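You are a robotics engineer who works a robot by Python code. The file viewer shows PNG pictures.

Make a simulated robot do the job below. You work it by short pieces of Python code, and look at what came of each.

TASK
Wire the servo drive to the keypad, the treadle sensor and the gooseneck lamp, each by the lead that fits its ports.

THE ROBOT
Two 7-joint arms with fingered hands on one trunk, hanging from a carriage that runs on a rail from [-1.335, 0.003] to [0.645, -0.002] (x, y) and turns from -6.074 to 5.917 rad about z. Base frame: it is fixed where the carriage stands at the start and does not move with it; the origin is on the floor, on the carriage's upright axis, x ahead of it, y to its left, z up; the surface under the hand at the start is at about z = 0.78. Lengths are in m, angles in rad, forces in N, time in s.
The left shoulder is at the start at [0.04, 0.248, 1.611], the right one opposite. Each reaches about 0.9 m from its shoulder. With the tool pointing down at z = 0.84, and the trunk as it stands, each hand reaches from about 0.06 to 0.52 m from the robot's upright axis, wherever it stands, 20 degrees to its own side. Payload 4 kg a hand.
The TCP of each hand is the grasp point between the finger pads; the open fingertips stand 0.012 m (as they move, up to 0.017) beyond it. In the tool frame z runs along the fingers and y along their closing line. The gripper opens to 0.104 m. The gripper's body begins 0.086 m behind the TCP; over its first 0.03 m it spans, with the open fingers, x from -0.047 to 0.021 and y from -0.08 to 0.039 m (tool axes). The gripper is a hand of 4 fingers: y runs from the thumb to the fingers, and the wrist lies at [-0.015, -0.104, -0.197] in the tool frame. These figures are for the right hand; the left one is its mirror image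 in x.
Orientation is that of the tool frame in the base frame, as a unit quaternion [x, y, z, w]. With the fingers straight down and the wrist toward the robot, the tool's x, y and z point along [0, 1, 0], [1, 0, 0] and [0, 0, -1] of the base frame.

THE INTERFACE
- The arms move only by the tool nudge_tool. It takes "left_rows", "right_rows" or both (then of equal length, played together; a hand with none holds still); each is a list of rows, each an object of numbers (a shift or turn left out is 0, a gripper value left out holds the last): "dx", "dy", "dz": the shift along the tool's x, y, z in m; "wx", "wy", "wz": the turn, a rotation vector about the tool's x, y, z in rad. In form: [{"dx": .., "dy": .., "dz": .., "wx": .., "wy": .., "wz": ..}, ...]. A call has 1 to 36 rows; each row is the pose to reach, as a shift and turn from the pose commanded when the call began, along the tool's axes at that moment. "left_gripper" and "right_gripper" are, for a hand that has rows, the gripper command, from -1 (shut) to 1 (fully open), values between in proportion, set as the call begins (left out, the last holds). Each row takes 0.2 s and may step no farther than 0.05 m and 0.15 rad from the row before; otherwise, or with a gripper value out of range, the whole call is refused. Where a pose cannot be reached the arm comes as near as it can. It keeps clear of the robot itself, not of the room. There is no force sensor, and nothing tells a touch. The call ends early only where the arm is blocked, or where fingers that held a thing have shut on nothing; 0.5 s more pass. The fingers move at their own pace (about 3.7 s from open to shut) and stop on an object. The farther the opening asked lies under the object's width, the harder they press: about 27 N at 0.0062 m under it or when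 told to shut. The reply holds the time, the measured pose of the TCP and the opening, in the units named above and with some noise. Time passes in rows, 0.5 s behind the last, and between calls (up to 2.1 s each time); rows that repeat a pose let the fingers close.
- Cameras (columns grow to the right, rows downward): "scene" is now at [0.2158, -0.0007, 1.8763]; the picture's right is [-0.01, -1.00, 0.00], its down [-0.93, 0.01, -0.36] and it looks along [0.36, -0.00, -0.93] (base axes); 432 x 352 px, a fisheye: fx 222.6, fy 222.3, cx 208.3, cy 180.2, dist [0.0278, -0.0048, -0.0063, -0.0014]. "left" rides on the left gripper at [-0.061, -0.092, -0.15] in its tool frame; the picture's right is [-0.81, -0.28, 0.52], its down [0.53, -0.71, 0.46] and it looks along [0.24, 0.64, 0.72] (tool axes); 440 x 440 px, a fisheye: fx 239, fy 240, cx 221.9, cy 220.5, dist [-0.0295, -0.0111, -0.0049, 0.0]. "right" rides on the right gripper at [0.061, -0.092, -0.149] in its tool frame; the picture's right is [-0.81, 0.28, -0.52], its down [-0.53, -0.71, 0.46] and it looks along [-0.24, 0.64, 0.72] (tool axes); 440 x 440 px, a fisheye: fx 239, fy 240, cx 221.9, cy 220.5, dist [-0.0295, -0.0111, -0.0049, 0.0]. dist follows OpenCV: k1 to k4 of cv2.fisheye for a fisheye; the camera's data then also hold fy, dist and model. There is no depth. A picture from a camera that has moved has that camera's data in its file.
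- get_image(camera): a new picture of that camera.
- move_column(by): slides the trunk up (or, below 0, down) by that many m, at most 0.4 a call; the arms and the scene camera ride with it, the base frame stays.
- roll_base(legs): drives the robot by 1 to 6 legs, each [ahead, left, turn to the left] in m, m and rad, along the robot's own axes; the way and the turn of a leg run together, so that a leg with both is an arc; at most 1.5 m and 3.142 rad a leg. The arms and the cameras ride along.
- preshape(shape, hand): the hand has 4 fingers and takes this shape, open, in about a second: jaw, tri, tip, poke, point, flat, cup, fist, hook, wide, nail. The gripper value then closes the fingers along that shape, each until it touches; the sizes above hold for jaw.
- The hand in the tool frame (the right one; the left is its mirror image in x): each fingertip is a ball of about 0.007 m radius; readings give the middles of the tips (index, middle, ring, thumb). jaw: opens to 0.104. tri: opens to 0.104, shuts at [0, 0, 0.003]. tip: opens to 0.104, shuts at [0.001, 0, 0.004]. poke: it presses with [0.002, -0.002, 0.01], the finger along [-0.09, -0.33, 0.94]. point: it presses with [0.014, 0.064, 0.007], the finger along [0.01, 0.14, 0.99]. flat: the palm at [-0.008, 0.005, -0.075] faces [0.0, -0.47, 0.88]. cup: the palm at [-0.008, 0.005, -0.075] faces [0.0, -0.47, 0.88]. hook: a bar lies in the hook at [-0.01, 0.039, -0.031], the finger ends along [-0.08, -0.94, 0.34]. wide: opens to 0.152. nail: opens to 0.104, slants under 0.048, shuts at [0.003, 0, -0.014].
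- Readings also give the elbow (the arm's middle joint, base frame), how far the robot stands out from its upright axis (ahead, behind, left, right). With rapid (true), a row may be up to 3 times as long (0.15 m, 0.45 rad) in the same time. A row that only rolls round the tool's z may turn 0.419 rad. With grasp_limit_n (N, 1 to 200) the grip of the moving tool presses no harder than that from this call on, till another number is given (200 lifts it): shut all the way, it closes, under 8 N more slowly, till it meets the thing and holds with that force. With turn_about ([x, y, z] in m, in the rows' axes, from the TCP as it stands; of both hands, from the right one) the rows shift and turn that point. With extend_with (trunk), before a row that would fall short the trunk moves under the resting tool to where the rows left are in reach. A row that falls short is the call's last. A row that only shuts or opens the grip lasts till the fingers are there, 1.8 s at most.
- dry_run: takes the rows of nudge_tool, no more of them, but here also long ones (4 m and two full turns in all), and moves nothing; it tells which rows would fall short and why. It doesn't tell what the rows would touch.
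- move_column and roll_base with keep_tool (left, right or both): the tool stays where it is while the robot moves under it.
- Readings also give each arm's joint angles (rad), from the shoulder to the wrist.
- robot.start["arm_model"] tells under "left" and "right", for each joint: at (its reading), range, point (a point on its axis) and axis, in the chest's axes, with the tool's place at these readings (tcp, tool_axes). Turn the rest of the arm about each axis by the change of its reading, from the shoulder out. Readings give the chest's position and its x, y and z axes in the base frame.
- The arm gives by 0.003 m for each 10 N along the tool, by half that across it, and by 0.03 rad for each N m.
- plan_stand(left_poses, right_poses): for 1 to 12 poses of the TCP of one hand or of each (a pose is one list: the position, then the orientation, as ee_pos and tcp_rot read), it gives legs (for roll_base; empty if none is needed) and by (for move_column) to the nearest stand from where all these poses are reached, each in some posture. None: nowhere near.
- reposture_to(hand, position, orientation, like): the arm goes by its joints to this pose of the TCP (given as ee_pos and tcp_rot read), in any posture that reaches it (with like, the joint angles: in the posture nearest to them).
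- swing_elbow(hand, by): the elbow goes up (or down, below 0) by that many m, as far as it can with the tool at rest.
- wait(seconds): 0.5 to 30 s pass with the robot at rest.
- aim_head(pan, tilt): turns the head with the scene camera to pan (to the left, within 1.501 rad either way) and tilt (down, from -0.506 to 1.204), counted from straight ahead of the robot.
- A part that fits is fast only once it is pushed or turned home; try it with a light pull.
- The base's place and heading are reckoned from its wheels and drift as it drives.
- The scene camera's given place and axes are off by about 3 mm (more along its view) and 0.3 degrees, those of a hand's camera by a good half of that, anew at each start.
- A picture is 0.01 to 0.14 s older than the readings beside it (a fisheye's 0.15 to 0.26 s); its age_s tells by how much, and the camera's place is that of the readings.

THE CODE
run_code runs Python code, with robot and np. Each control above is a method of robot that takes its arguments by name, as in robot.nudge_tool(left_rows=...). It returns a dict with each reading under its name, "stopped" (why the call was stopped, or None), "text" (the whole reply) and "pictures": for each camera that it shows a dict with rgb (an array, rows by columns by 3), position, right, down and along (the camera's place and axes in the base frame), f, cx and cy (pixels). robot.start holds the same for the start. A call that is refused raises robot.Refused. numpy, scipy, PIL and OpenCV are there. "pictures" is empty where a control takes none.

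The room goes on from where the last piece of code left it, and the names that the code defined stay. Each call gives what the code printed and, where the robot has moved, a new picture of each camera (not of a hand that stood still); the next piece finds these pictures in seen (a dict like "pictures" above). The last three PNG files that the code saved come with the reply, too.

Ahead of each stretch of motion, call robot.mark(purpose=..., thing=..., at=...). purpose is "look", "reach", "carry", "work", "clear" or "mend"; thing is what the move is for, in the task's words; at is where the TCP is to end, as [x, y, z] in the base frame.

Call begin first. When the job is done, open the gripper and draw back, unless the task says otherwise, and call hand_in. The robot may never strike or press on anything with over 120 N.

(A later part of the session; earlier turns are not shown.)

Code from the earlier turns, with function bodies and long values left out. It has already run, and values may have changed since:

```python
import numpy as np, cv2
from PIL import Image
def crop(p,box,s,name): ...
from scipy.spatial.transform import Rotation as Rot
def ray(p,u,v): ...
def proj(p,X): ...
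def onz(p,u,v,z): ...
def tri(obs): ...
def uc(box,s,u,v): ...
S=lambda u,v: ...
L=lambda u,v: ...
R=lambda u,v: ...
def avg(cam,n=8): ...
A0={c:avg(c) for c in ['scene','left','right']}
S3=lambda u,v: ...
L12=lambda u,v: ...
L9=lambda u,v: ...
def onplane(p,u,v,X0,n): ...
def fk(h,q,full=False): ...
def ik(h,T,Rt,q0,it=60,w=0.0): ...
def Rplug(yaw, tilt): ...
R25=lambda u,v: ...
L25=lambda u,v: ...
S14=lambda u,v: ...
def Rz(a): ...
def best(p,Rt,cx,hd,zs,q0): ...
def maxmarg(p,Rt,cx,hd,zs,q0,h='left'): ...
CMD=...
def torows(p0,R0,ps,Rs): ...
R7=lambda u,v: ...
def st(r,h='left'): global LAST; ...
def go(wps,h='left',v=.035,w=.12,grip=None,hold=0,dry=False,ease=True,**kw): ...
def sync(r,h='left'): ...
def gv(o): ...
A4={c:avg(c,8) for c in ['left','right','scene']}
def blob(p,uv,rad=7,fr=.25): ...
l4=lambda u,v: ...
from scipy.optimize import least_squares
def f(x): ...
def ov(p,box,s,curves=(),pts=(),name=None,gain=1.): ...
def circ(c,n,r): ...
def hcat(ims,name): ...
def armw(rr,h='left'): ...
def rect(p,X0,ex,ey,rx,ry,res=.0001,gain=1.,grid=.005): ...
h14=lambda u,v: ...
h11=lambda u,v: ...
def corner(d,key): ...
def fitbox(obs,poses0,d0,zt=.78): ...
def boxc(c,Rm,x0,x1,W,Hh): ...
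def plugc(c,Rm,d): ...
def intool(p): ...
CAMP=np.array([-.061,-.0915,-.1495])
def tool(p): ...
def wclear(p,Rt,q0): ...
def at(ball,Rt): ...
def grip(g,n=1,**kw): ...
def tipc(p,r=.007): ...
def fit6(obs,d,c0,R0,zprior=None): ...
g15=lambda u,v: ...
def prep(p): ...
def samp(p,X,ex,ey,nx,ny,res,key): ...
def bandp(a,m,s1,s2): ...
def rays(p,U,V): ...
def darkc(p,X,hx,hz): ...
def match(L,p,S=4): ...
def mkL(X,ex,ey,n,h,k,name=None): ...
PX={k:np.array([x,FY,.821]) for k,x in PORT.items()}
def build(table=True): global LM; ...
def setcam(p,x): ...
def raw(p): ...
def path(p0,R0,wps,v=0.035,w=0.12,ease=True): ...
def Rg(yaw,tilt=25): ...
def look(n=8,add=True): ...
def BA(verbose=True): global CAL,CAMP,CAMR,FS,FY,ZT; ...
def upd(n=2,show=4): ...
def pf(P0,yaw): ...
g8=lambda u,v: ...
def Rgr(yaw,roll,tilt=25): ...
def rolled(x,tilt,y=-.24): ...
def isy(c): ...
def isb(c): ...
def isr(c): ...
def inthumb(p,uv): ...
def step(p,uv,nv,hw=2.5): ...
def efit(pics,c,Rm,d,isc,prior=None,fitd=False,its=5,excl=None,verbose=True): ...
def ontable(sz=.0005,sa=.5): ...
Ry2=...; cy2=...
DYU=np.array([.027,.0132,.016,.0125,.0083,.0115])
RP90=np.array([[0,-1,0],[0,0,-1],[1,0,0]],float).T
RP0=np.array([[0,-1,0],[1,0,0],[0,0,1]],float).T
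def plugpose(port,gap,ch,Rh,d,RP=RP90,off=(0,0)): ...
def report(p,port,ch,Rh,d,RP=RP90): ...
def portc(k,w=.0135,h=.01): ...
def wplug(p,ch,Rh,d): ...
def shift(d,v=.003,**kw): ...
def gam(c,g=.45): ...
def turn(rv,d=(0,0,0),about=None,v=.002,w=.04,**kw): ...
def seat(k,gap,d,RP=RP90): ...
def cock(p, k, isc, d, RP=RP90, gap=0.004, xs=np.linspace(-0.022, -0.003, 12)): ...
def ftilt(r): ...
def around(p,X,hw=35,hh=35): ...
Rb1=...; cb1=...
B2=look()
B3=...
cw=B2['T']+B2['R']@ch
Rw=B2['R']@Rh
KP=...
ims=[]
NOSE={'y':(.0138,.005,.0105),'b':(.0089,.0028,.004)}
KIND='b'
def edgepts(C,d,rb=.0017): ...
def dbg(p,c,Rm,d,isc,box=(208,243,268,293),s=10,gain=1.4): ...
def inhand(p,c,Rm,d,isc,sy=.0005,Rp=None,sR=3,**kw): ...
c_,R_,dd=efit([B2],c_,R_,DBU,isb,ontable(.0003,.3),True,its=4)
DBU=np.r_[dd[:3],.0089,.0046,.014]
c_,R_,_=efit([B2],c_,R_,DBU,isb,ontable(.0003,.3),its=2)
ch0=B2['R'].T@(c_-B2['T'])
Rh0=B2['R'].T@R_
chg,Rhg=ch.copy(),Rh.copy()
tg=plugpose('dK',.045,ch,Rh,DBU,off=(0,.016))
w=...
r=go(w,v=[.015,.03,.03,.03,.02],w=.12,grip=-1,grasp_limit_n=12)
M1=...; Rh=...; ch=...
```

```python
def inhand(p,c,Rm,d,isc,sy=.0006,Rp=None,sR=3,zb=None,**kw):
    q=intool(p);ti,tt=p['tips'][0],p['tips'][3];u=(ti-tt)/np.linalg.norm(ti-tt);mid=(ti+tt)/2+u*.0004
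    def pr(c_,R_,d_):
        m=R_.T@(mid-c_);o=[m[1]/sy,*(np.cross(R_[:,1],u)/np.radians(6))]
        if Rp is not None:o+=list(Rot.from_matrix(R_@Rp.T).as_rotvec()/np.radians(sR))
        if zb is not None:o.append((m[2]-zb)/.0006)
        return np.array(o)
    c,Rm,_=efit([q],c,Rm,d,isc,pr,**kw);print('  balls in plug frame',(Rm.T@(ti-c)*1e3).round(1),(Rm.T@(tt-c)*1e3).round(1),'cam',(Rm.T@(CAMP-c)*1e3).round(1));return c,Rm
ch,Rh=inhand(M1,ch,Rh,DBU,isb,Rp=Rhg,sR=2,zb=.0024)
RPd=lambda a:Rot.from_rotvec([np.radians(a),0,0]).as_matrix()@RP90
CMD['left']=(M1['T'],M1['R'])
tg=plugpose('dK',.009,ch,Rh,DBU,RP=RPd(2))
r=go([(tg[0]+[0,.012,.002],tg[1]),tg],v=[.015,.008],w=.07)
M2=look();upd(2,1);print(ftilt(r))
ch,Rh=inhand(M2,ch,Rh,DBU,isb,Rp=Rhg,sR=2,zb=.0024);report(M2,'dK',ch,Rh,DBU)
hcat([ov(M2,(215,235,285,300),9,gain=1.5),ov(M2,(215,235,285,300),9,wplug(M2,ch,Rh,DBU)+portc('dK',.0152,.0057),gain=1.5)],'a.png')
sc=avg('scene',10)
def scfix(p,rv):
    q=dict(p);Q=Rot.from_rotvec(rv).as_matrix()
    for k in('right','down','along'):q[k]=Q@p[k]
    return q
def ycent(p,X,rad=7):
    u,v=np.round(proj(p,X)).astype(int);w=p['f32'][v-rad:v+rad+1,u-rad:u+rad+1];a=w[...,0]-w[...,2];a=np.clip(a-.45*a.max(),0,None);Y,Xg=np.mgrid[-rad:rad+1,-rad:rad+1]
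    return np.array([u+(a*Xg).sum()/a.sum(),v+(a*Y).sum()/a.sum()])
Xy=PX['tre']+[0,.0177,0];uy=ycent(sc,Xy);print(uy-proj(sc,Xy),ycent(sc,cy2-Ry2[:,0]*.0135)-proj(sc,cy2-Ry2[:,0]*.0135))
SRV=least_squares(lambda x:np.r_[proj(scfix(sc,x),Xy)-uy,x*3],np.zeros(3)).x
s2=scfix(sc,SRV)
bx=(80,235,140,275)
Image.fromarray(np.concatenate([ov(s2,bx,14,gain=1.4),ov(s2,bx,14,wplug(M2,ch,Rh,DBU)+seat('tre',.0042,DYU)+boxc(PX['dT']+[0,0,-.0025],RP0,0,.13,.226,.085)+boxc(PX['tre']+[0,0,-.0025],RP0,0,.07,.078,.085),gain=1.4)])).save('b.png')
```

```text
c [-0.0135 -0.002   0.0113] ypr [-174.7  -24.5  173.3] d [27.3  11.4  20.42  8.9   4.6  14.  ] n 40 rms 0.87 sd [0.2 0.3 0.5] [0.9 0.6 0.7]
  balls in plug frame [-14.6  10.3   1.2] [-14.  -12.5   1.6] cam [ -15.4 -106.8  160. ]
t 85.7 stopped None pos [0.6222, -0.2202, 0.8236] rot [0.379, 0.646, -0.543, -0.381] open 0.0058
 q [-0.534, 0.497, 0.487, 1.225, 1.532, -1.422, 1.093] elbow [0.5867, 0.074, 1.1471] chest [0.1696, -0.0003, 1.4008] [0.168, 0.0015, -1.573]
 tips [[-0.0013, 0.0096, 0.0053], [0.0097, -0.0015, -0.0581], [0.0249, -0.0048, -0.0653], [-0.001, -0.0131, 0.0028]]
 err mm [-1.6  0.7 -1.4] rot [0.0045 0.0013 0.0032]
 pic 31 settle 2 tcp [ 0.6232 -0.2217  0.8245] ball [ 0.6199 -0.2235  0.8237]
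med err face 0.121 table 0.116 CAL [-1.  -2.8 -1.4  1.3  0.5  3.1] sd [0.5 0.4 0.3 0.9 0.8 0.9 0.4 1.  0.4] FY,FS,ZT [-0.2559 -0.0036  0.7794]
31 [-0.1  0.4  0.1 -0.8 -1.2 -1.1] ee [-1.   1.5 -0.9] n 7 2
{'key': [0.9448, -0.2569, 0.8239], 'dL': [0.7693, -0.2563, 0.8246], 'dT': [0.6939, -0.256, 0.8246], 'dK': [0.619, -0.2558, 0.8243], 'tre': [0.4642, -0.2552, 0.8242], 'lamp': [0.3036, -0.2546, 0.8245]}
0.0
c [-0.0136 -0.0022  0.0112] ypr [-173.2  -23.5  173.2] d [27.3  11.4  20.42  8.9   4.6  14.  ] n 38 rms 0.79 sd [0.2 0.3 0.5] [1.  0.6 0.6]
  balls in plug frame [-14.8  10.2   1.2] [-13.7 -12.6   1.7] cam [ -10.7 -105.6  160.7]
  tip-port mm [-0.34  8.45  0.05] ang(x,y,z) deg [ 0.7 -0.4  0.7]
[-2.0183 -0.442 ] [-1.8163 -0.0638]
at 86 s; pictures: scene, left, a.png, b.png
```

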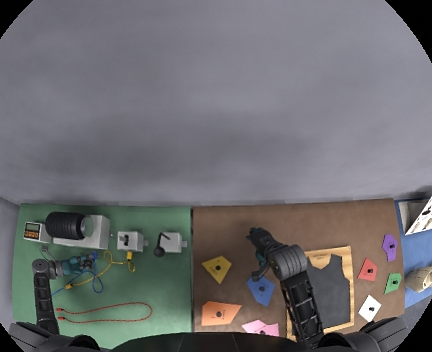

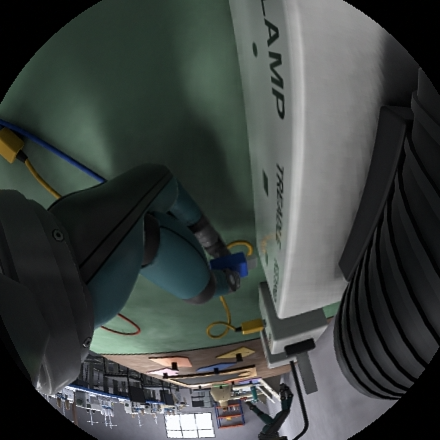

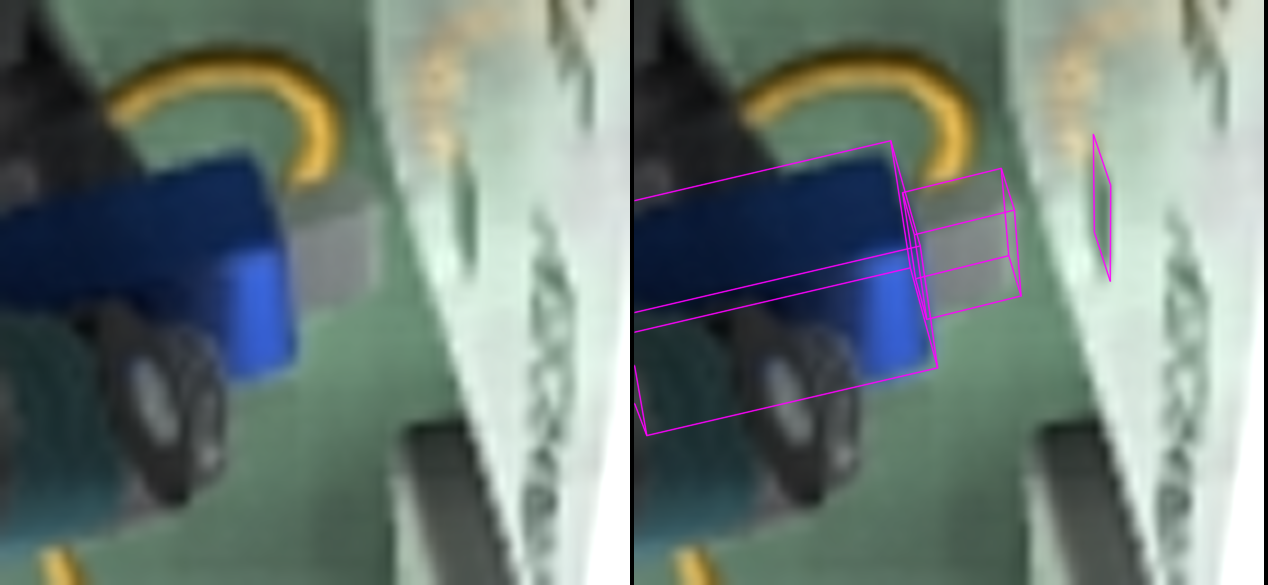

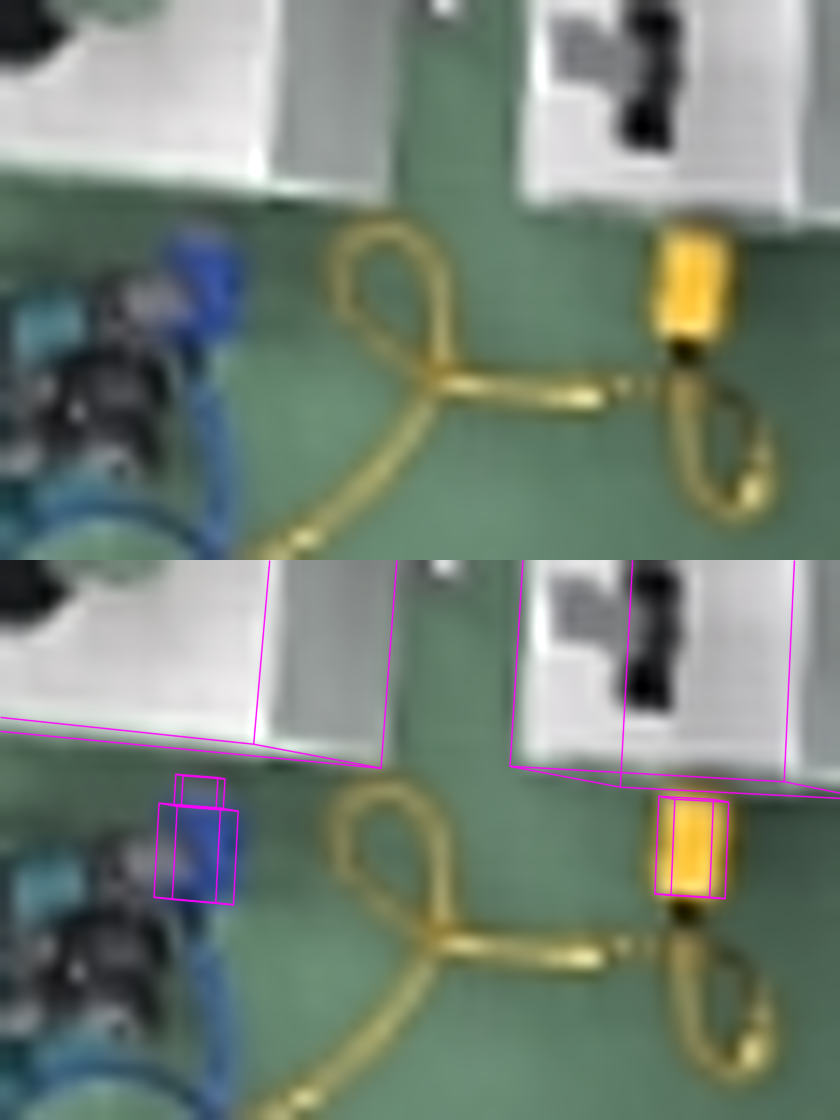

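```python
CMD['left']=(M2['T'],M2['R'])
robot.mark(purpose='work',thing='blue plug into the drive KEYPAD port',at=(M2['T']+[0,-.017,0]).tolist())
def chk(k,d,isc,RP=RP90,gap=.001,w=(.0152,.0057),name='a.png'):
    p=look();upd(1,0);CMD['left']=(p['T'],p['R']);print('gauge',ftilt(LAST),'x',(p['x']*1e3).round(1))
    report(p,k,ch,Rh,d,RP)
    hcat([ov(p,(208,235,278,300),9,gain=1.6),ov(p,(208,235,278,300),9,wplug(p,ch,Rh,d)+portc(k,*w),gain=1.6)],name);return p
r=shift([.5,-12.5,.2],v=.004)
M3=chk('dK',DBU,isb)
```

```text
t 87.2 stopped None pos [0.6242, -0.2303, 0.8246] rot [0.378, 0.646, -0.543, -0.381] open 0.0068
 q [-0.504, 0.506, 0.475, 1.21, 1.525, -1.424, 1.107] elbow [0.5859, 0.0669, 1.1455] chest [0.1694, 0.0003, 1.4007] [0.168, 0.0016, -1.573]
 tips [[-0.0042, 0.0094, 0.0045], [0.0097, -0.0015, -0.0581], [0.0249, -0.0048, -0.0653], [-0.0004, -0.0118, 0.0032]]
 err mm [ 0.6  3.4 -0.3] rot [0.0041 0.0016 0.0045]
 pic 32 settle 4 tcp [ 0.6239 -0.2315  0.8237] ball [ 0.6206 -0.2333  0.823 ]
gauge -0.6 x [ 0.3  0.6  1.4 -1.1 -0.1 -0.5]
  tip-port mm [ 1.07 -1.3   0.56] ang(x,y,z) deg [ 0.8 -0.3  0.8]
at 87 s; pictures: scene, left, a.png
```

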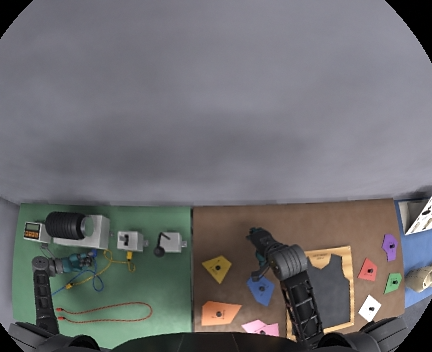

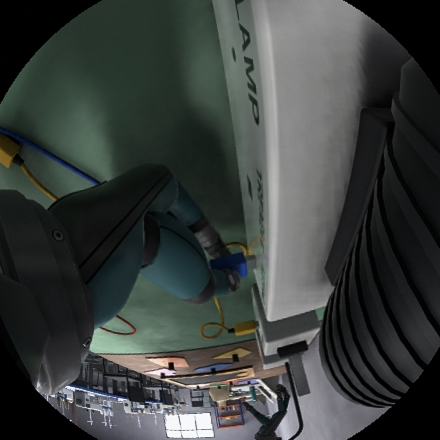

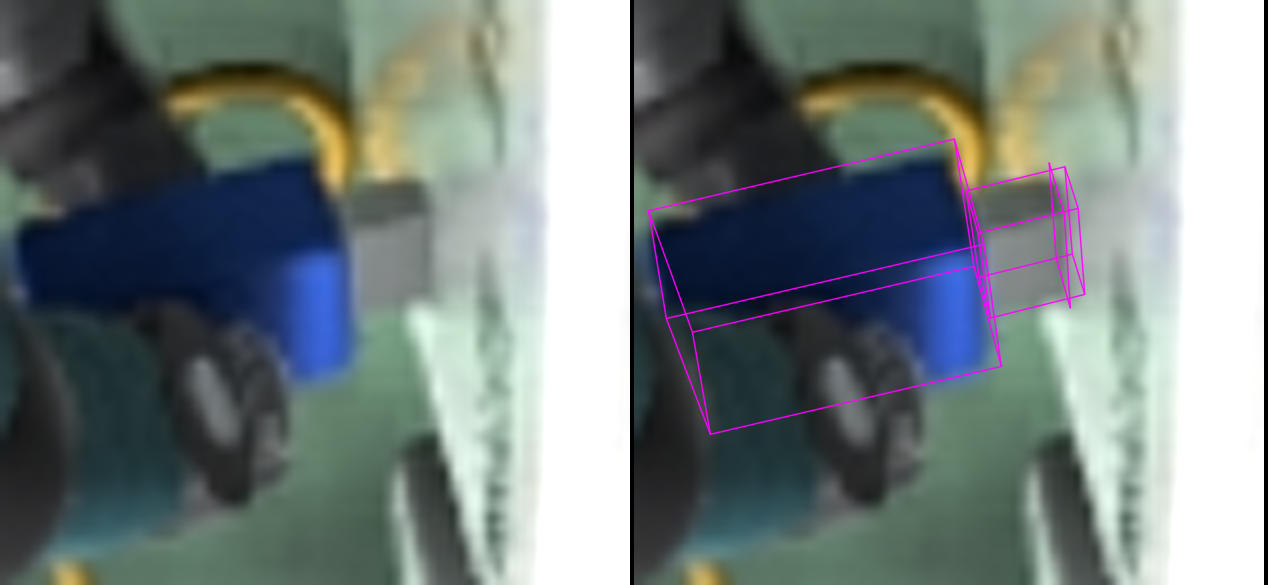

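```python
c3,R3=inhand(M3,ch,Rh,DBU,isb,Rp=Rh,sR=3,zb=.0024,sy=.002,excl=lambda p,X,uv,part,kind:X[0]>.005);report(M3,'dK',c3,R3,DBU)
r=shift([-.9,-4,0],v=.002)
M4=chk('dK',DBU,isb)
c3,R3=inhand(M4,c3,R3,DBU,isb,Rp=Rh,sR=3,zb=.0024,sy=.002,excl=lambda p,X,uv,part,kind:X[0]>.003);report(M4,'dK',c3,R3,DBU)
```

```text
c [-0.013  -0.002   0.0112] ypr [-175.3  -24.8  174.5] d [27.3  11.4  20.42  8.9   4.6  14.  ] n 33 rms 0.66 sd [0.2 0.4 0.6] [1.  0.7 0.7]
  balls in plug frame [-11.6  10.4   3. ] [-14.  -11.    1.3] cam [ -16.9 -103.9  161.5]
  tip-port mm [ 0.66 -0.69  0.1 ] ang(x,y,z) deg [ 2.8 -0.8 -0.3]
t 88.7 stopped None pos [0.6237, -0.2325, 0.8241] rot [0.379, 0.646, -0.541, -0.383] open 0.0053
 q [-0.499, 0.508, 0.469, 1.21, 1.522, -1.424, 1.112] elbow [0.5877, 0.0657, 1.144] chest [0.1681, -0.0006, 1.4005] [0.168, 0.0015, -1.573]
 tips [[-0.0035, 0.0081, 0.0039], [0.0097, -0.0015, -0.0581], [0.0249, -0.0048, -0.0653], [0.0, -0.0123, 0.0028]]
 err mm [ 0.3  2.4 -1. ] rot [ 0.0056  0.0009 -0.0015]
 pic 33 settle 2 tcp [ 0.6227 -0.2312  0.8247] ball [ 0.6194 -0.233   0.8239]
gauge -1.0 x [ 0.4 -1.2 -0.5 -0.3 -0.2  0.6]
  tip-port mm [-0.25 -2.67 -0.59] ang(x,y,z) deg [ 1.2 -0.3  0.7]
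c [-0.0119 -0.0034  0.0093] ypr [-171.2  -19.1  173.1] d [27.3  11.4  20.42  8.9   4.6  14.  ] n 29 rms 0.76 sd [0.2 0.4 0.6] [1.1 0.8 0.9]
  balls in plug frame [-11.3   9.8   3. ] [-12.  -10.9   1.5] cam [   7.5 -102.2  161. ]
  tip-port mm [ 1.25 -0.46  1.34] ang(x,y,z) deg [-1.2 -1.1  4.9]
at 89 s; pictures: scene, a.png
```

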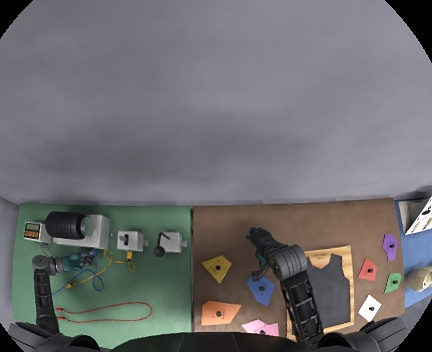

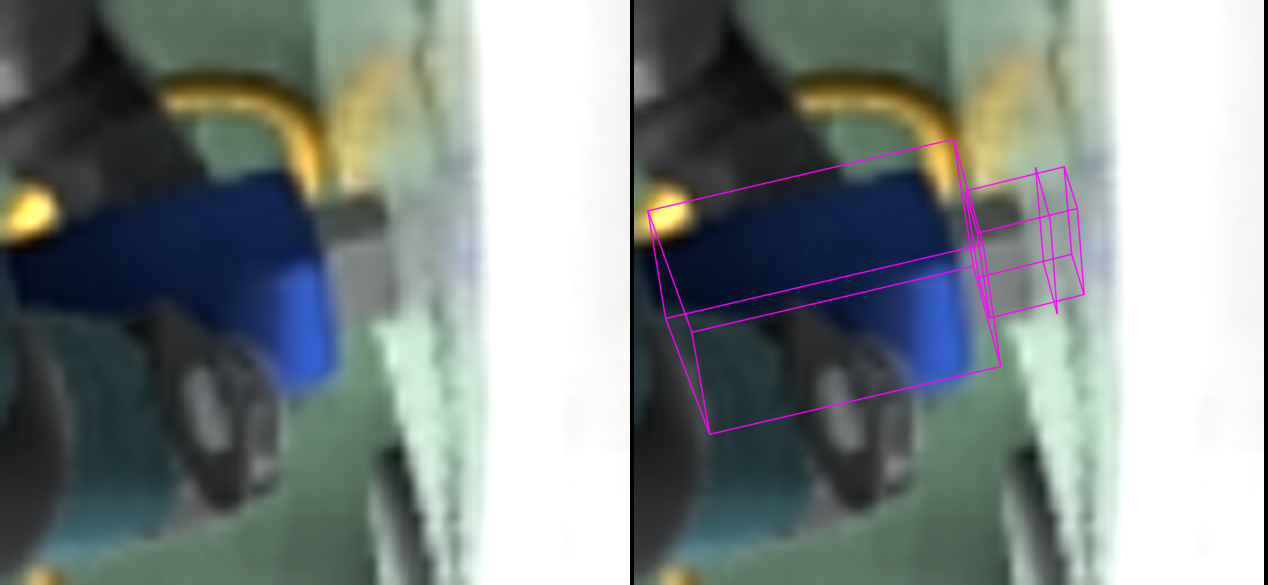

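```python
r=turn([2,0,0],[0,-6,.6],v=.002,grip=-1,grasp_limit_n=18)
M5=look();upd(2,1);CMD['left']=(M5['T'],M5['R']);print('gauge',ftilt(LAST));report(M5,'dK',ch,Rh,DBU);report(M4,'dK',ch,Rh,DBU);cock(M5,'dK',isb,DBU,gap=.002)
hcat([ov(M5,(208,235,278,300),9,gain=1.6),ov(M5,(208,235,278,300),9,seat('dK',.002,DBU)+portc('dK',.0152,.0057),gain=1.6)],'a.png')
```

```text
t 90.1 stopped None pos [0.6236, -0.2359, 0.8257] rot [0.374, 0.654, -0.529, -0.39] open 0.0046
 q [-0.485, 0.524, 0.454, 1.208, 1.51, -1.436, 1.15] elbow [0.5908, 0.0618, 1.1462] chest [0.1706, 0.0015, 1.4014] [0.168, 0.0015, -1.573]
 tips [[-0.0018, 0.0087, 0.0041], [0.0097, -0.0015, -0.0581], [0.0249, -0.0048, -0.0653], [0.0011, -0.0123, 0.0029]]
 err mm [0.6 2.5 0.8] rot [-0.003  -0.0005 -0.0042]
 pic 34 settle 7 tcp [ 0.6236 -0.2364  0.8251] ball [ 0.6203 -0.2381  0.8243]
med err face 0.127 table 0.116 CAL [-0.9 -2.7 -1.4  1.5  0.6  3.4] sd [0.5 0.4 0.3 0.8 0.8 0.9 0.4 1.  0.4] FY,FS,ZT [-0.2557 -0.0039  0.7793]
34 [ 0.8 -0.2 -0.2 -0.2 -0.   0.1] ee [0.  0.5 0.6] n 1 1
{'key': [0.9444, -0.2569, 0.8238], 'dL': [0.7691, -0.2562, 0.8245], 'dT': [0.6938, -0.2559, 0.8246], 'dK': [0.6189, -0.2556, 0.8243], 'tre': [0.4642, -0.255, 0.8243], 'lamp': [0.3036, -0.2544, 0.8247]}
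gauge -1.6
  tip-port mm [ 0.87 -6.94 -0.78] ang(x,y,z) deg [ 2.9 -0.3  0.4]
  tip-port mm [-0.29 -2.82 -0.6 ] ang(x,y,z) deg [ 1.2 -0.3  0.7]
  cock deg (+ = tip toward index side) -1.5 front offset mm -0.8
at 90 s; pictures: scene, left, a.png
```

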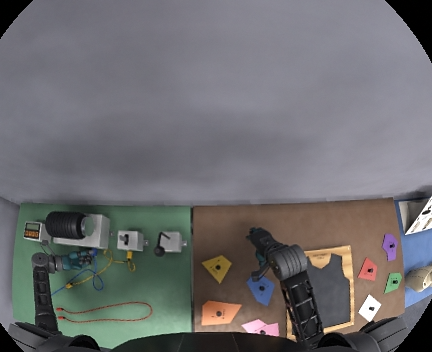

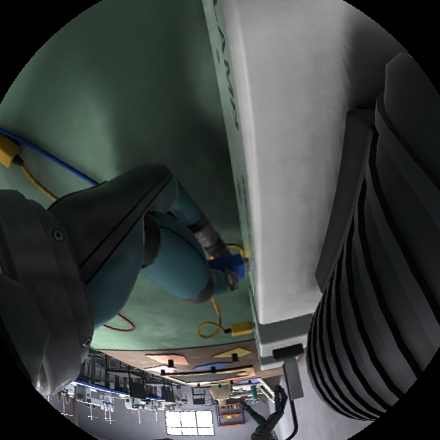

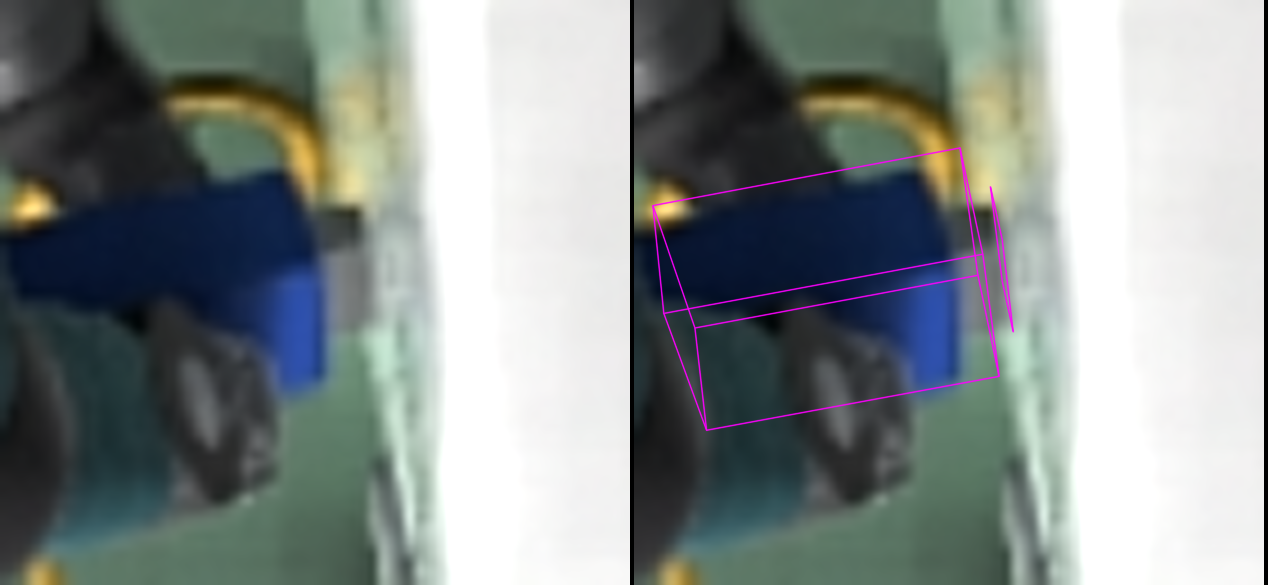

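```python
r=turn([1.5,0,0],[-.3,-4.5,.4],v=.002)
M6=look();upd(1,1);CMD['left']=(M6['T'],M6['R']);print('gauge',ftilt(LAST));report(M6,'dK',ch,Rh,DBU);cock(M6,'dK',isb,DBU,gap=.003)
hcat([ov(p,(208,235,278,300),9,gain=1.6) for p in(M5,M6)],'a.png')
```

```text
t 91.5 stopped None pos [0.6243, -0.2401, 0.8254] rot [0.367, 0.664, -0.519, -0.394] open 0.0042
 q [-0.478, 0.532, 0.442, 1.216, 1.494, -1.438, 1.196] elbow [0.5955, 0.0593, 1.1466] chest [0.1705, 0.0015, 1.4013] [0.168, 0.0015, -1.573]
 tips [[-0.0026, 0.0088, 0.0036], [0.0097, -0.0015, -0.0581], [0.0249, -0.0048, -0.0653], [0.0011, -0.0123, 0.0029]]
 err mm [0.3 0.9 0. ] rot [ 0.007  -0.004   0.0064]
 pic 35 settle 1 tcp [ 0.624  -0.242   0.8247] ball [ 0.6207 -0.2437  0.8238]
med err face 0.122 table 0.117 CAL [-1.  -2.8 -1.4  1.2  0.6  3.1] sd [0.5 0.4 0.3 0.8 0.8 0.9 0.4 1.  0.4] FY,FS,ZT [-0.2558 -0.0037  0.7795]
35 [ 0.3  0.9 -0.  -0.3 -0.4 -0.1] ee [0.3 1.9 0.7] n 0 1
{'key': [0.9448, -0.2569, 0.8238], 'dL': [0.7692, -0.2563, 0.8246], 'dT': [0.6939, -0.256, 0.8247], 'dK': [0.619, -0.2557, 0.8243], 'tre': [0.4643, -0.2551, 0.8243], 'lamp': [0.3036, -0.2545, 0.8247]}
gauge -1.6
  tip-port mm [  0.87 -11.35  -1.79] ang(x,y,z) deg [ 4.8 -0.5  0.7]
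  cock deg (+ = tip toward index side) 4.9 front offset mm 0.91
at 91 s; pictures: scene, left, a.png
```

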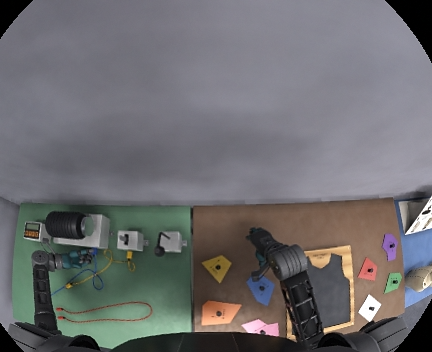

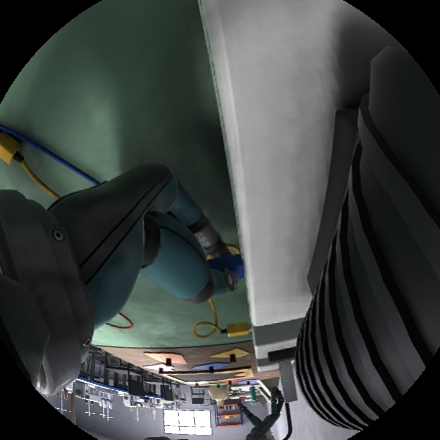

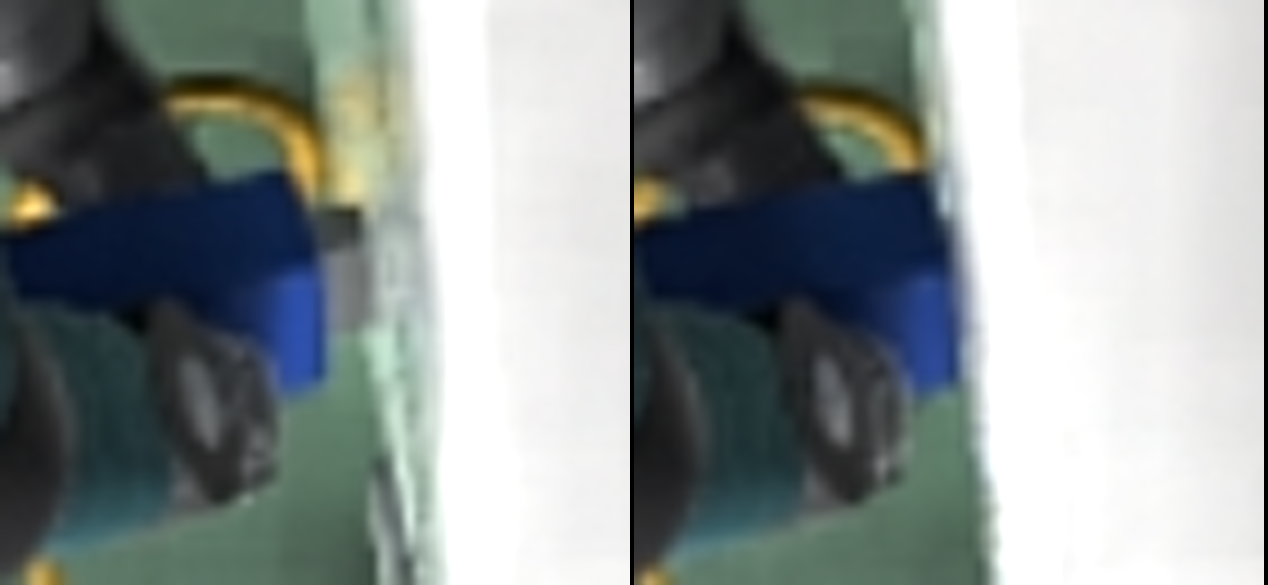

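```python
r=turn([-2.5,0,0],[-.3,-2.5,-.5],v=.002)
M7=look();upd(1,0);CMD['left']=(M7['T'],M7['R']);g=ftilt(LAST);print('gauge',g);report(M7,'dK',ch,Rh,DBU)
robot.mark(purpose='work',thing='light pull on the blue plug in the drive',at=(M7['T']+[0,.003,0]).tolist())
def go(wps,h='left',v=.035,w=.12,grip=None,hold=0,dry=False,ease=True,**kw):
    p0,R0=CMD[h];ps,Rs=path(p0,R0,wps,v,w,ease)
    rows=torows(p0,R0,ps,Rs);rows+=[rows[-1]]*hold
    d=robot.dry_run(**{h+'_rows':rows})['text']
    if dry or not d.startswith('every row'):
        print(len(rows),'rows',d);return None
    if grip is not None: kw[h+'_gripper']=float(grip)
    r=robot.nudge_tool(**{h+'_rows':rows},**kw)
    CMD[h]=(ps[-1],Rs[-1]);st(r,h)
    e=np.array(r[h+'_ee_pos'])-ps[-1];print(' err mm',(e*1e3).round(1),'gauge',ftilt(r))
    if r['stopped'] or np.linalg.norm(e)>.02: print(r['text']);sync(r,h)
    return r
r=shift([0,(.7-g)/.2,-1.5],v=.004)
M8=look();upd(1,0);CMD['left']=(M8['T'],M8['R']);report(M8,'dK',ch,Rh,DBU)
hcat([ov(p,(208,235,278,300),9,gain=1.6) for p in(M7,M8)],'a.png')
```

```text
t 92.4 stopped None pos [0.6231, -0.2406, 0.8246] rot [0.374, 0.652, -0.534, -0.387] open 0.0042
 q [-0.473, 0.52, 0.452, 1.201, 1.508, -1.429, 1.143] elbow [0.5939, 0.0571, 1.1445] chest [0.1706, 0.0019, 1.4014] [0.168, 0.0015, -1.573]
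 tips [[-0.0024, 0.0082, 0.0042], [0.0097, -0.0015, -0.0581], [0.0249, -0.0048, -0.0653], [0.0011, -0.0123, 0.0029]]
 err mm [-0.9  2.9  0.5] rot [0.0011 0.0035 0.0022]
 pic 36 settle 5 tcp [ 0.6223 -0.2407  0.8235] ball [ 0.619  -0.2424  0.8227]
gauge -2.1
  tip-port mm [ -1.06 -10.84  -0.49] ang(x,y,z) deg [ 2.4 -0.2  0.6]
t 93.7 stopped None pos [0.6237, -0.2386, 0.8252] rot [0.378, 0.648, -0.539, -0.384] open 0.0042
 q [-0.494, 0.511, 0.464, 1.213, 1.517, -1.424, 1.129] elbow [0.5896, 0.0642, 1.1455] chest [0.1703, -0.0002, 1.4021] [0.168, 0.0015, -1.573]
 tips [[-0.0024, 0.0082, 0.0042], [0.0097, -0.0015, -0.0581], [0.0249, -0.0048, -0.0653], [-0.0031, -0.0115, 0.0026]]
 err mm [  1.3 -12.1   1.9] gauge 0.2
 pic 37 settle 6 tcp [ 0.6226 -0.2382  0.825 ] ball [ 0.6193 -0.24    0.8242]
  tip-port mm [-0.16 -9.64  0.04] ang(x,y,z) deg [ 1.5 -0.4  0.7]
at 94 s; pictures: scene, left, a.png
```

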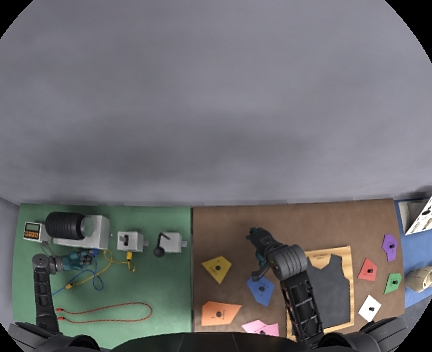

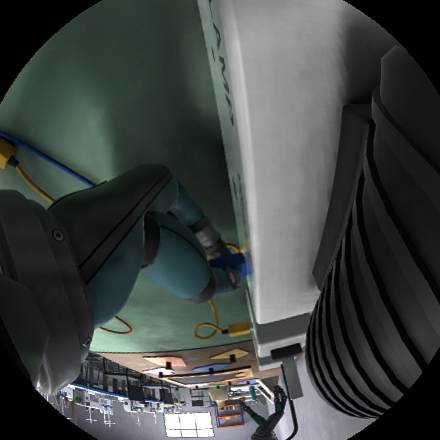

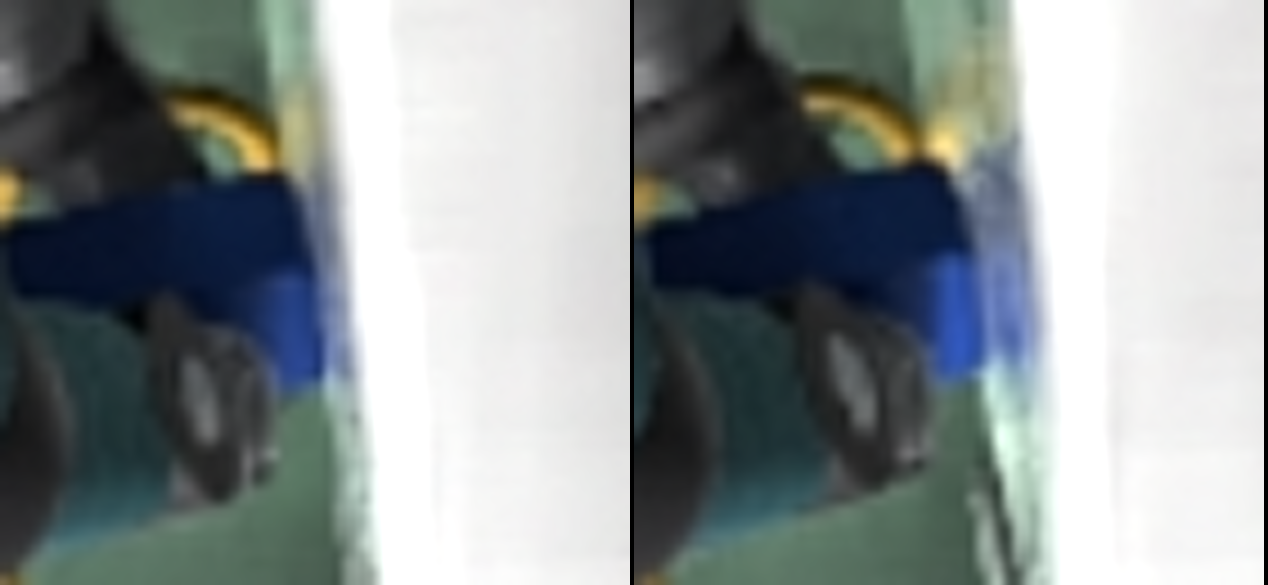

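```python
r=shift([0,2.5,0],v=.003)
M9=look(add=False);ims=[ov(M9,(208,235,278,300),9,gain=1.6)]
def release(thing,back=-2.5,dz=-.5,rolled=True):
    T,Rt=CMD['left']
    robot.mark(purpose='clear',thing=thing,at=(T+[.05,.045,.03]).tolist())
    r=shift([0,back,dz],v=.004,grip=gv(.022),hold=2)
    if r['left_opening']>.016:
        T,Rt=CMD['left']
        return go([(T+[.024,.009,.003],Rt),(T+[.05,.045,.035],Rot.from_rotvec([-.12,-.15,0]).as_matrix()@Rt)],v=[.014,.025])
if ftilt(r)>=.5:
    r=release('blue plug in the drive KEYPAD port')
    M10=look();upd(1,1)
    ims.append(ov(M10,around(M10,PX['dK']+[0,.015,0]),9,seat('dK',.0,DBU),gain=1.5))
    hcat([rect(M10,[.75,-.1,.782],[1,0,0],[0,1,0],(-.12,.14),(-.16,.1),res=.0003,grid=.01,gain=1.3)],'b.png')
hcat(ims,'a.png')
```

```text
t 94.2 stopped None pos [0.6232, -0.2373, 0.8252] rot [0.377, 0.648, -0.54, -0.382] open 0.0038
 q [-0.497, 0.508, 0.468, 1.215, 1.518, -1.424, 1.126] elbow [0.5896, 0.0666, 1.1471] chest [0.1703, -0.0006, 1.4021] [0.168, 0.0015, -1.573]
 tips [[-0.0024, 0.0082, 0.0042], [0.0097, -0.0015, -0.0581], [0.0249, -0.0048, -0.0653], [-0.003, -0.013, 0.0032]]
 err mm [ 0.1 -0.6  0.1] gauge 0.7
 pic 38 settle 2 tcp [ 0.6215 -0.238   0.8246] ball [ 0.6182 -0.2397  0.8238]
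t 95.5 stopped None pos [0.623, -0.2364, 0.825] rot [0.375, 0.651, -0.537, -0.384] open 0.0244
 q [-0.496, 0.511, 0.464, 1.211, 1.515, -1.426, 1.129] elbow [0.5888, 0.0635, 1.144] chest [0.1703, -0.0001, 1.4021] [0.168, 0.0015, -1.573]
 tips [[-0.0003, 0.0178, 0.0045], [0.0088, -0.003, -0.0497], [0.0244, -0.0072, -0.0562], [-0.0006, -0.0186, 0.0031]]
 err mm [1.5 4.1 0.9] gauge 0.0
t 97.1 stopped None pos [0.6735, -0.1932, 0.8595] rot [0.439, 0.643, -0.545, -0.31] open 0.0244
 q [-0.682, 0.492, 0.648, 1.347, 1.546, -1.379, 0.993] elbow [0.5877, 0.1122, 1.1728] chest [0.1704, -0.0001, 1.4021] [0.168, 0.0016, -1.573]
 tips [[-0.0003, 0.0178, 0.0045], [0.0096, -0.0044, -0.0471], [0.0244, -0.0072, -0.0562], [-0.0006, -0.0186, 0.0031]]
 err mm [2.  2.3 0.4] gauge 0.1
 pic 39 settle 6 tcp [ 0.6742 -0.1935  0.8592] ball [ 0.671  -0.1954  0.8581]
med err face 0.133 table 0.124 CAL [-1.  -2.7 -1.4  1.5  0.9  3.5] sd [0.5 0.4 0.3 0.8 0.7 0.9 0.4 1.  0.4] FY,FS,ZT [-0.2558 -0.0037  0.7793]
38 [-1.   0.4 -0.3 -0.4 -1.8 -2.1] ee [-0.7  0.3  0.3] n 9 2
{'key': [0.9446, -0.2569, 0.824], 'dL': [0.7692, -0.2563, 0.8245], 'dT': [0.6939, -0.256, 0.8246], 'dK': [0.6189, -0.2557, 0.8244], 'tre': [0.4642, -0.2551, 0.8243], 'lamp': [0.3035, -0.2545, 0.8247]}
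at 97 s; pictures: scene, left, b.png, a.png
```

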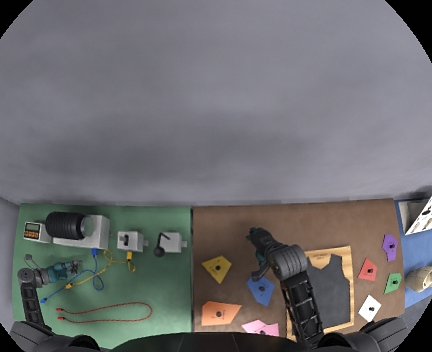

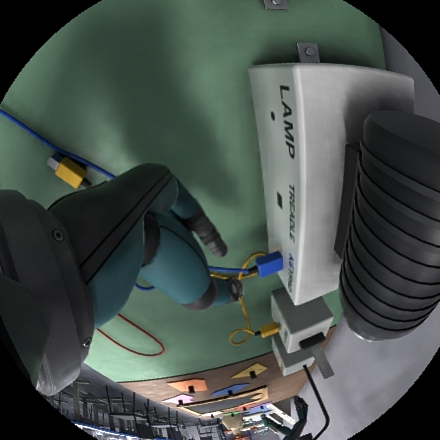

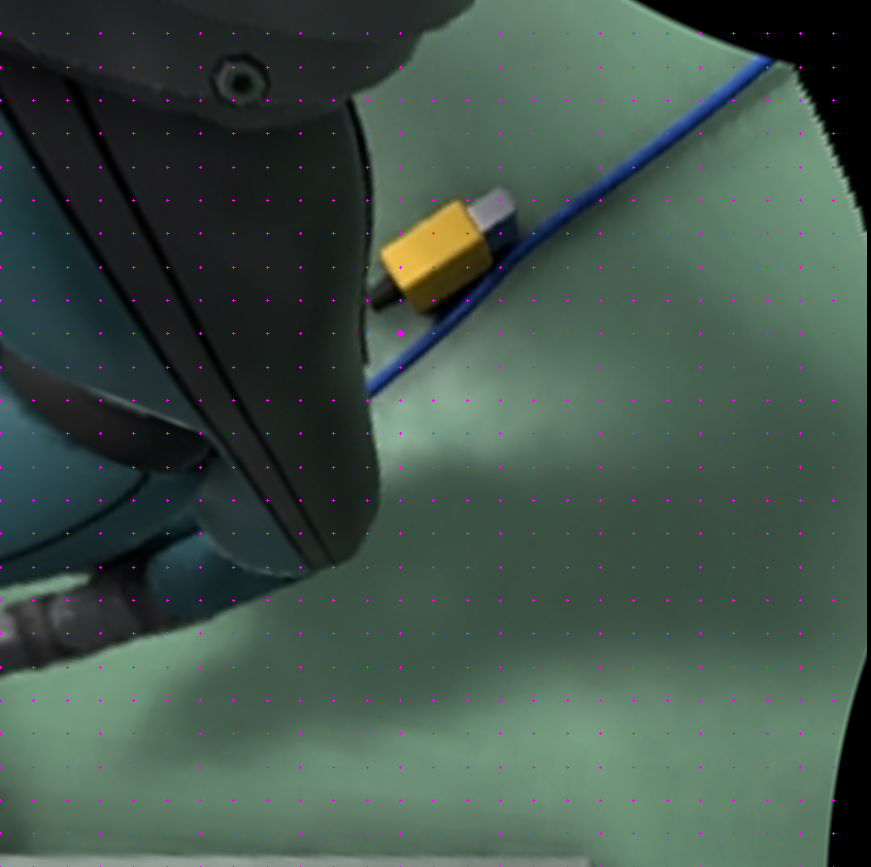

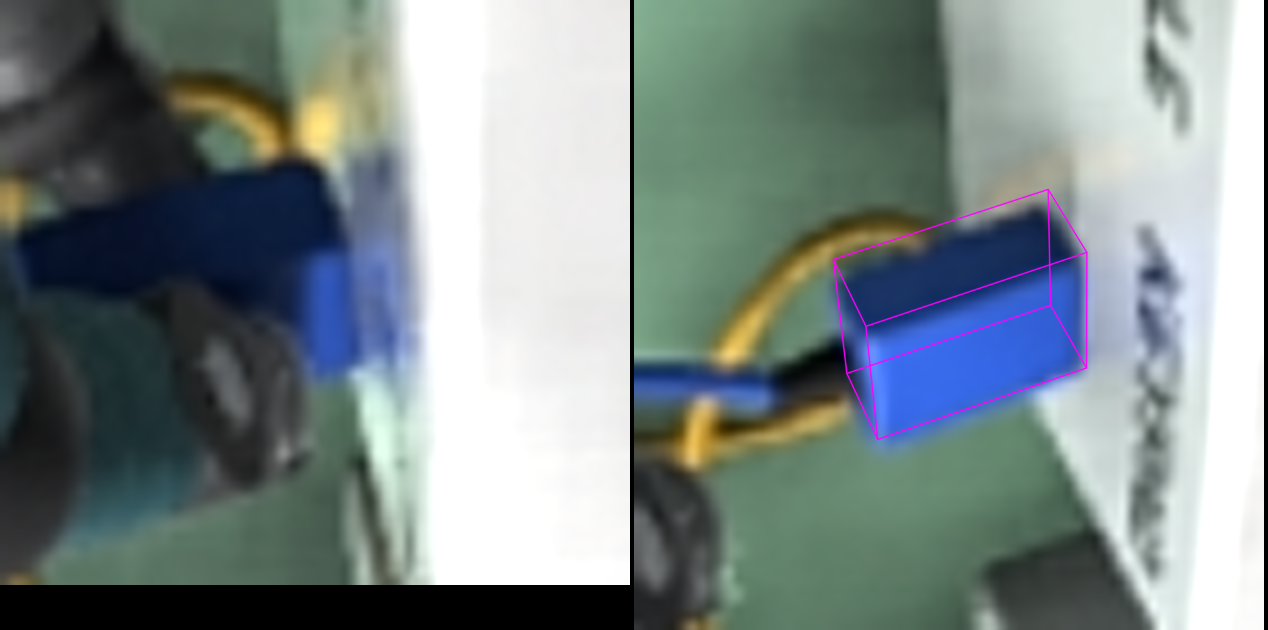

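```python
KIND='y';DYU=np.array([.0273,.0134,.0163,.0138,.0082,.0117])
cy2,Ry2,_=efit([M10],[.775,-.073,.7875],Rz(30),DYU,isy,ontable(.0004),its=4)
cy2,Ry2,dd=efit([M1,M10],cy2,Ry2,DYU,isy,ontable(.0004),True,its=4)
hcat([dbg(p,cy2,Ry2,dd,isy,around(p,cy2-Ry2[:,0]*.007,32,32),10) for p in(M1,M10)],'a.png')
def cablepts(p,col,X0,rx,ry,z=.7815):
    res=.0005;im=rect(p,[X0[0],X0[1],z],[1,0,0],[0,1,0],rx,ry,res=res,grid=0).astype(float)
    m=(im[...,2]>1.7*im[...,0]+8)&(im[...,2]>1.3*im[...,1]) if col=='b' else (im[...,0]>1.7*im[...,1]+5)
    V,U=np.nonzero(m);return np.c_[X0[0]+rx[0]+U*res,X0[1]+ry[1]-V*res,np.full(len(U),z)]
cp=(cablepts(M10,'b',cy2,(-.07,.05),(-.06,.04))-cy2)@Ry2*1e3
cp1=(cablepts(M1,'b',cy2,(-.09,.05),(-.07,.04))-cy2)@Ry2*1e3
for x in range(-55,16,10):print(x,[np.round(np.mean(c[np.abs(c[:,0]-x)<2,1]),1) if (np.abs(c[:,0]-x)<2).any() else None for c in(cp,cp1)])
yw=np.degrees(np.arctan2(Ry2[1,0],Ry2[0,0]));qy=[-0.103,0.185,0.867,1.283,-0.281,-1.843,2.726]
for tl in(14,18,22):
  for ro in(-2,0,3):
    print(tl,ro,[wclear(*at(cy2+Ry2@[f,l,.0035],Rgr(yw,ro,tl)),qy)[0] for f,l in[(-.0145,0),(-.034,.002)]],wclear(*at(cy2+Ry2@[-.0145,0,.0035],Rgr(yw,ro,tl)),qy)[1:])
```

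```text
c [ 0.774  -0.073   0.7877] ypr [33.8  0.  -0.6] d [27.3 13.4 16.3 13.8  8.2 11.7] n 74 rms 0.87 sd [0.1 0.2 0.4] [0.4 0.4 0.4]
c [ 0.7751 -0.0742  0.7894] ypr [31.5  0.5  0.2] d [27.59 13.08 17.8  13.8   8.4  14.2 ] n 138 rms 1.31 sd [0.1 0.2 0.3] [0.4 0.4 0.3]
-55 [None, np.float64(-18.2)]
-45 [np.float64(-17.5), np.float64(-17.7)]
-35 [np.float64(-16.0), np.float64(-17.2)]
-25 [np.float64(-14.1), np.float64(-16.0)]
-15 [np.float64(-11.7), np.float64(-14.4)]
-5 [np.float64(-9.6), np.float64(-12.5)]
5 [np.float64(-3.4), np.float64(-9.3)]
15 [np.float64(-5.4), np.float64(-5.7)]
14 -2 [np.float64(0.0399), np.float64(0.0325)] (array([-0.11,  0.14,  0.96,  1.31, -0.27, -1.92,  2.83]), np.float64(0.0))
14 0 [np.float64(0.033), np.float64(0.0255)] (array([-0.09,  0.16,  0.95,  1.27, -0.28, -1.93,  2.83]), np.float64(0.0))
14 3 [np.float64(0.0234), np.float64(0.0151)] (array([-0.07,  0.19,  0.94,  1.21, -0.3 , -1.96,  2.83]), np.float64(0.0))
18 -2 [np.float64(0.0316), np.float64(0.0242)] (array([-0.11,  0.13,  0.94,  1.31, -0.31, -1.9 ,  2.88]), np.float64(0.0))
18 0 [np.float64(0.0247), np.float64(0.0173)] (array([-0.09,  0.14,  0.93,  1.28, -0.32, -1.92,  2.88]), np.float64(0.0))
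18 3 [np.float64(0.0144), np.float64(0.007)] (array([-0.07,  0.17,  0.91,  1.22, -0.34, -1.94,  2.88]), np.float64(0.0))
22 -2 [np.float64(0.023), np.float64(0.0156)] (array([-0.11,  0.11,  0.91,  1.32, -0.35, -1.88,  2.94]), np.float64(0.0))
22 0 [np.float64(0.0163), np.float64(0.0089)] (array([-0.09,  0.13,  0.9 ,  1.28, -0.36, -1.9 ,  2.94]), np.float64(0.0))
22 3 [np.float64(0.0062), np.float64(0.0)] (array([-0.07,  0.16,  0.89,  1.22, -0.38, -1.93,  2.94]), np.float64(0.0))
at 97 s; pictures: a.png
```

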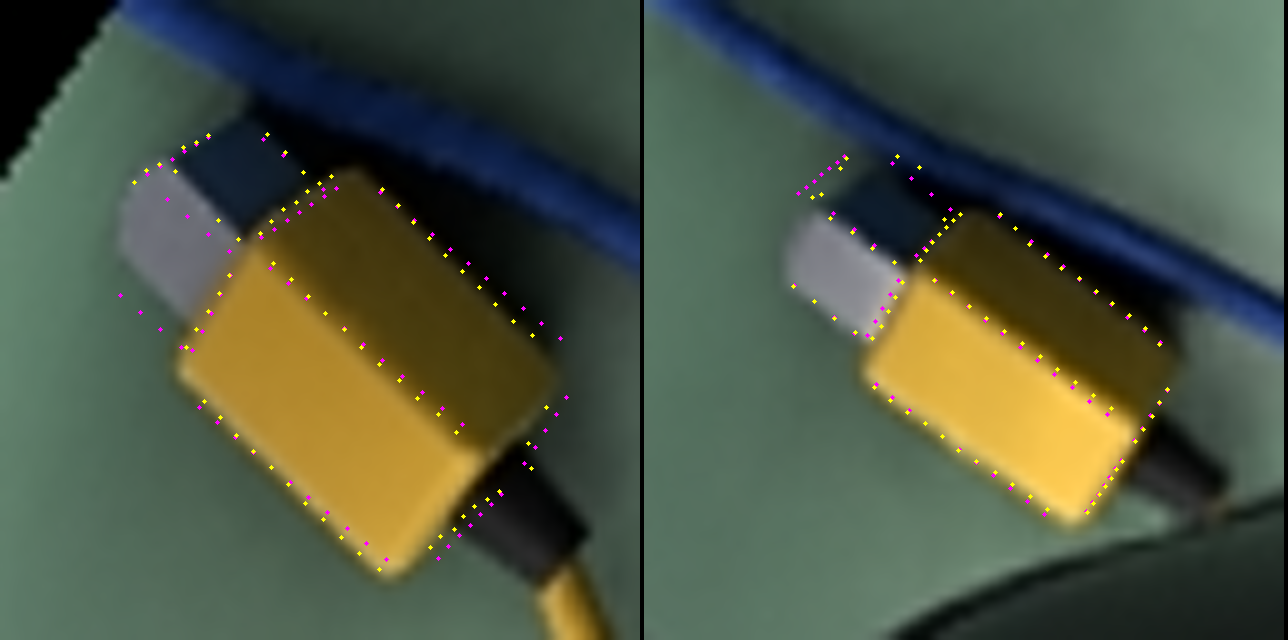

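```python
KIND='b'
cy2,Ry2=np.array([.774,-.073,.7877]),Rz(33.8)
sc=scfix(avg('scene',8),SRV)
ov(sc,(30,270,90,320),12,plugc(cb1,Rb1,DBU)+plugc(cy2,Ry2,DYU),gain=1.3,name='b.png')
CMD['left']=(M10['T'],M10['R'])
gb=cb1+Rb1@[-.014,0,0]
Rt=Rgr(38,4,29)
w=[at([.73,-.14,.885],Rgr(-80,-45,29)),at([.82,-.08,.885],Rgr(-30,-10,29)),at([gb[0]-.002,gb[1]-.010,.828],Rt)]
robot.mark(purpose='reach',thing='keypad lead (blue), second plug',at=at([gb[0],gb[1],.791],Rt)[0].tolist())
r=go(w,v=.035,w=.135,grip=gv(.022))
if r:
    B4=look();upd(2,1)
    c_,R_,_=efit([B4],cb1,Rb1,DBU,isb,ontable(.0004),its=5)
    bx=around(B4,gb,35,35)
    hcat([ov(B4,bx,9,plugc(cb1,Rb1,DBU),gain=1.3),dbg(B4,c_,R_,DBU,isb,bx,9)],'a.png')
```

```text
t 102.5 stopped None pos [0.9047, 0.0039, 0.8309] rot [-0.345, 0.902, 0.139, 0.219] open 0.0244
 q [0.014, 0.531, 1.091, 0.716, -0.489, -1.738, 2.896] elbow [0.6057, -0.0586, 1.1351] chest [0.1702, 0.0, 1.4023] [0.168, 0.0015, -1.573]
 tips [[-0.0003, 0.0178, 0.0045], [0.0096, -0.0044, -0.0471], [0.0244, -0.0072, -0.0562], [-0.0006, -0.0186, 0.0031]]
 err mm [-1.7  2.  -0.2] gauge -0.1
 pic 40 settle 1 tcp [0.9059 0.004  0.8302] ball [0.9071 0.0059 0.827 ]
med err face 0.134 table 0.117 CAL [-1.1 -2.8 -1.3  1.2  0.8  3.4] sd [0.5 0.4 0.3 0.8 0.7 0.9 0.4 1.  0.4] FY,FS,ZT [-0.2559 -0.0038  0.7794]
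39 [0.4 0.1 0.8 0.2 0.6 0.1] ee [-1.2 -0.1  0.7] n 0 12
{'key': [0.9447, -0.257, 0.8239], 'dL': [0.7692, -0.2563, 0.8244], 'dT': [0.6939, -0.2561, 0.8246], 'dK': [0.619, -0.2558, 0.8243], 'tre': [0.4642, -0.2552, 0.8242], 'lamp': [0.3035, -0.2546, 0.8247]}
c [0.9195 0.0225 0.7896] ypr [39.3  0.2  0. ] d [27.3  11.4  20.42  8.9   4.6  14.  ] n 31 rms 0.63 sd [0.1 0.3 0.4] [0.5 0.4 0.9]
at 103 s; pictures: scene, left, b.png, a.png
```

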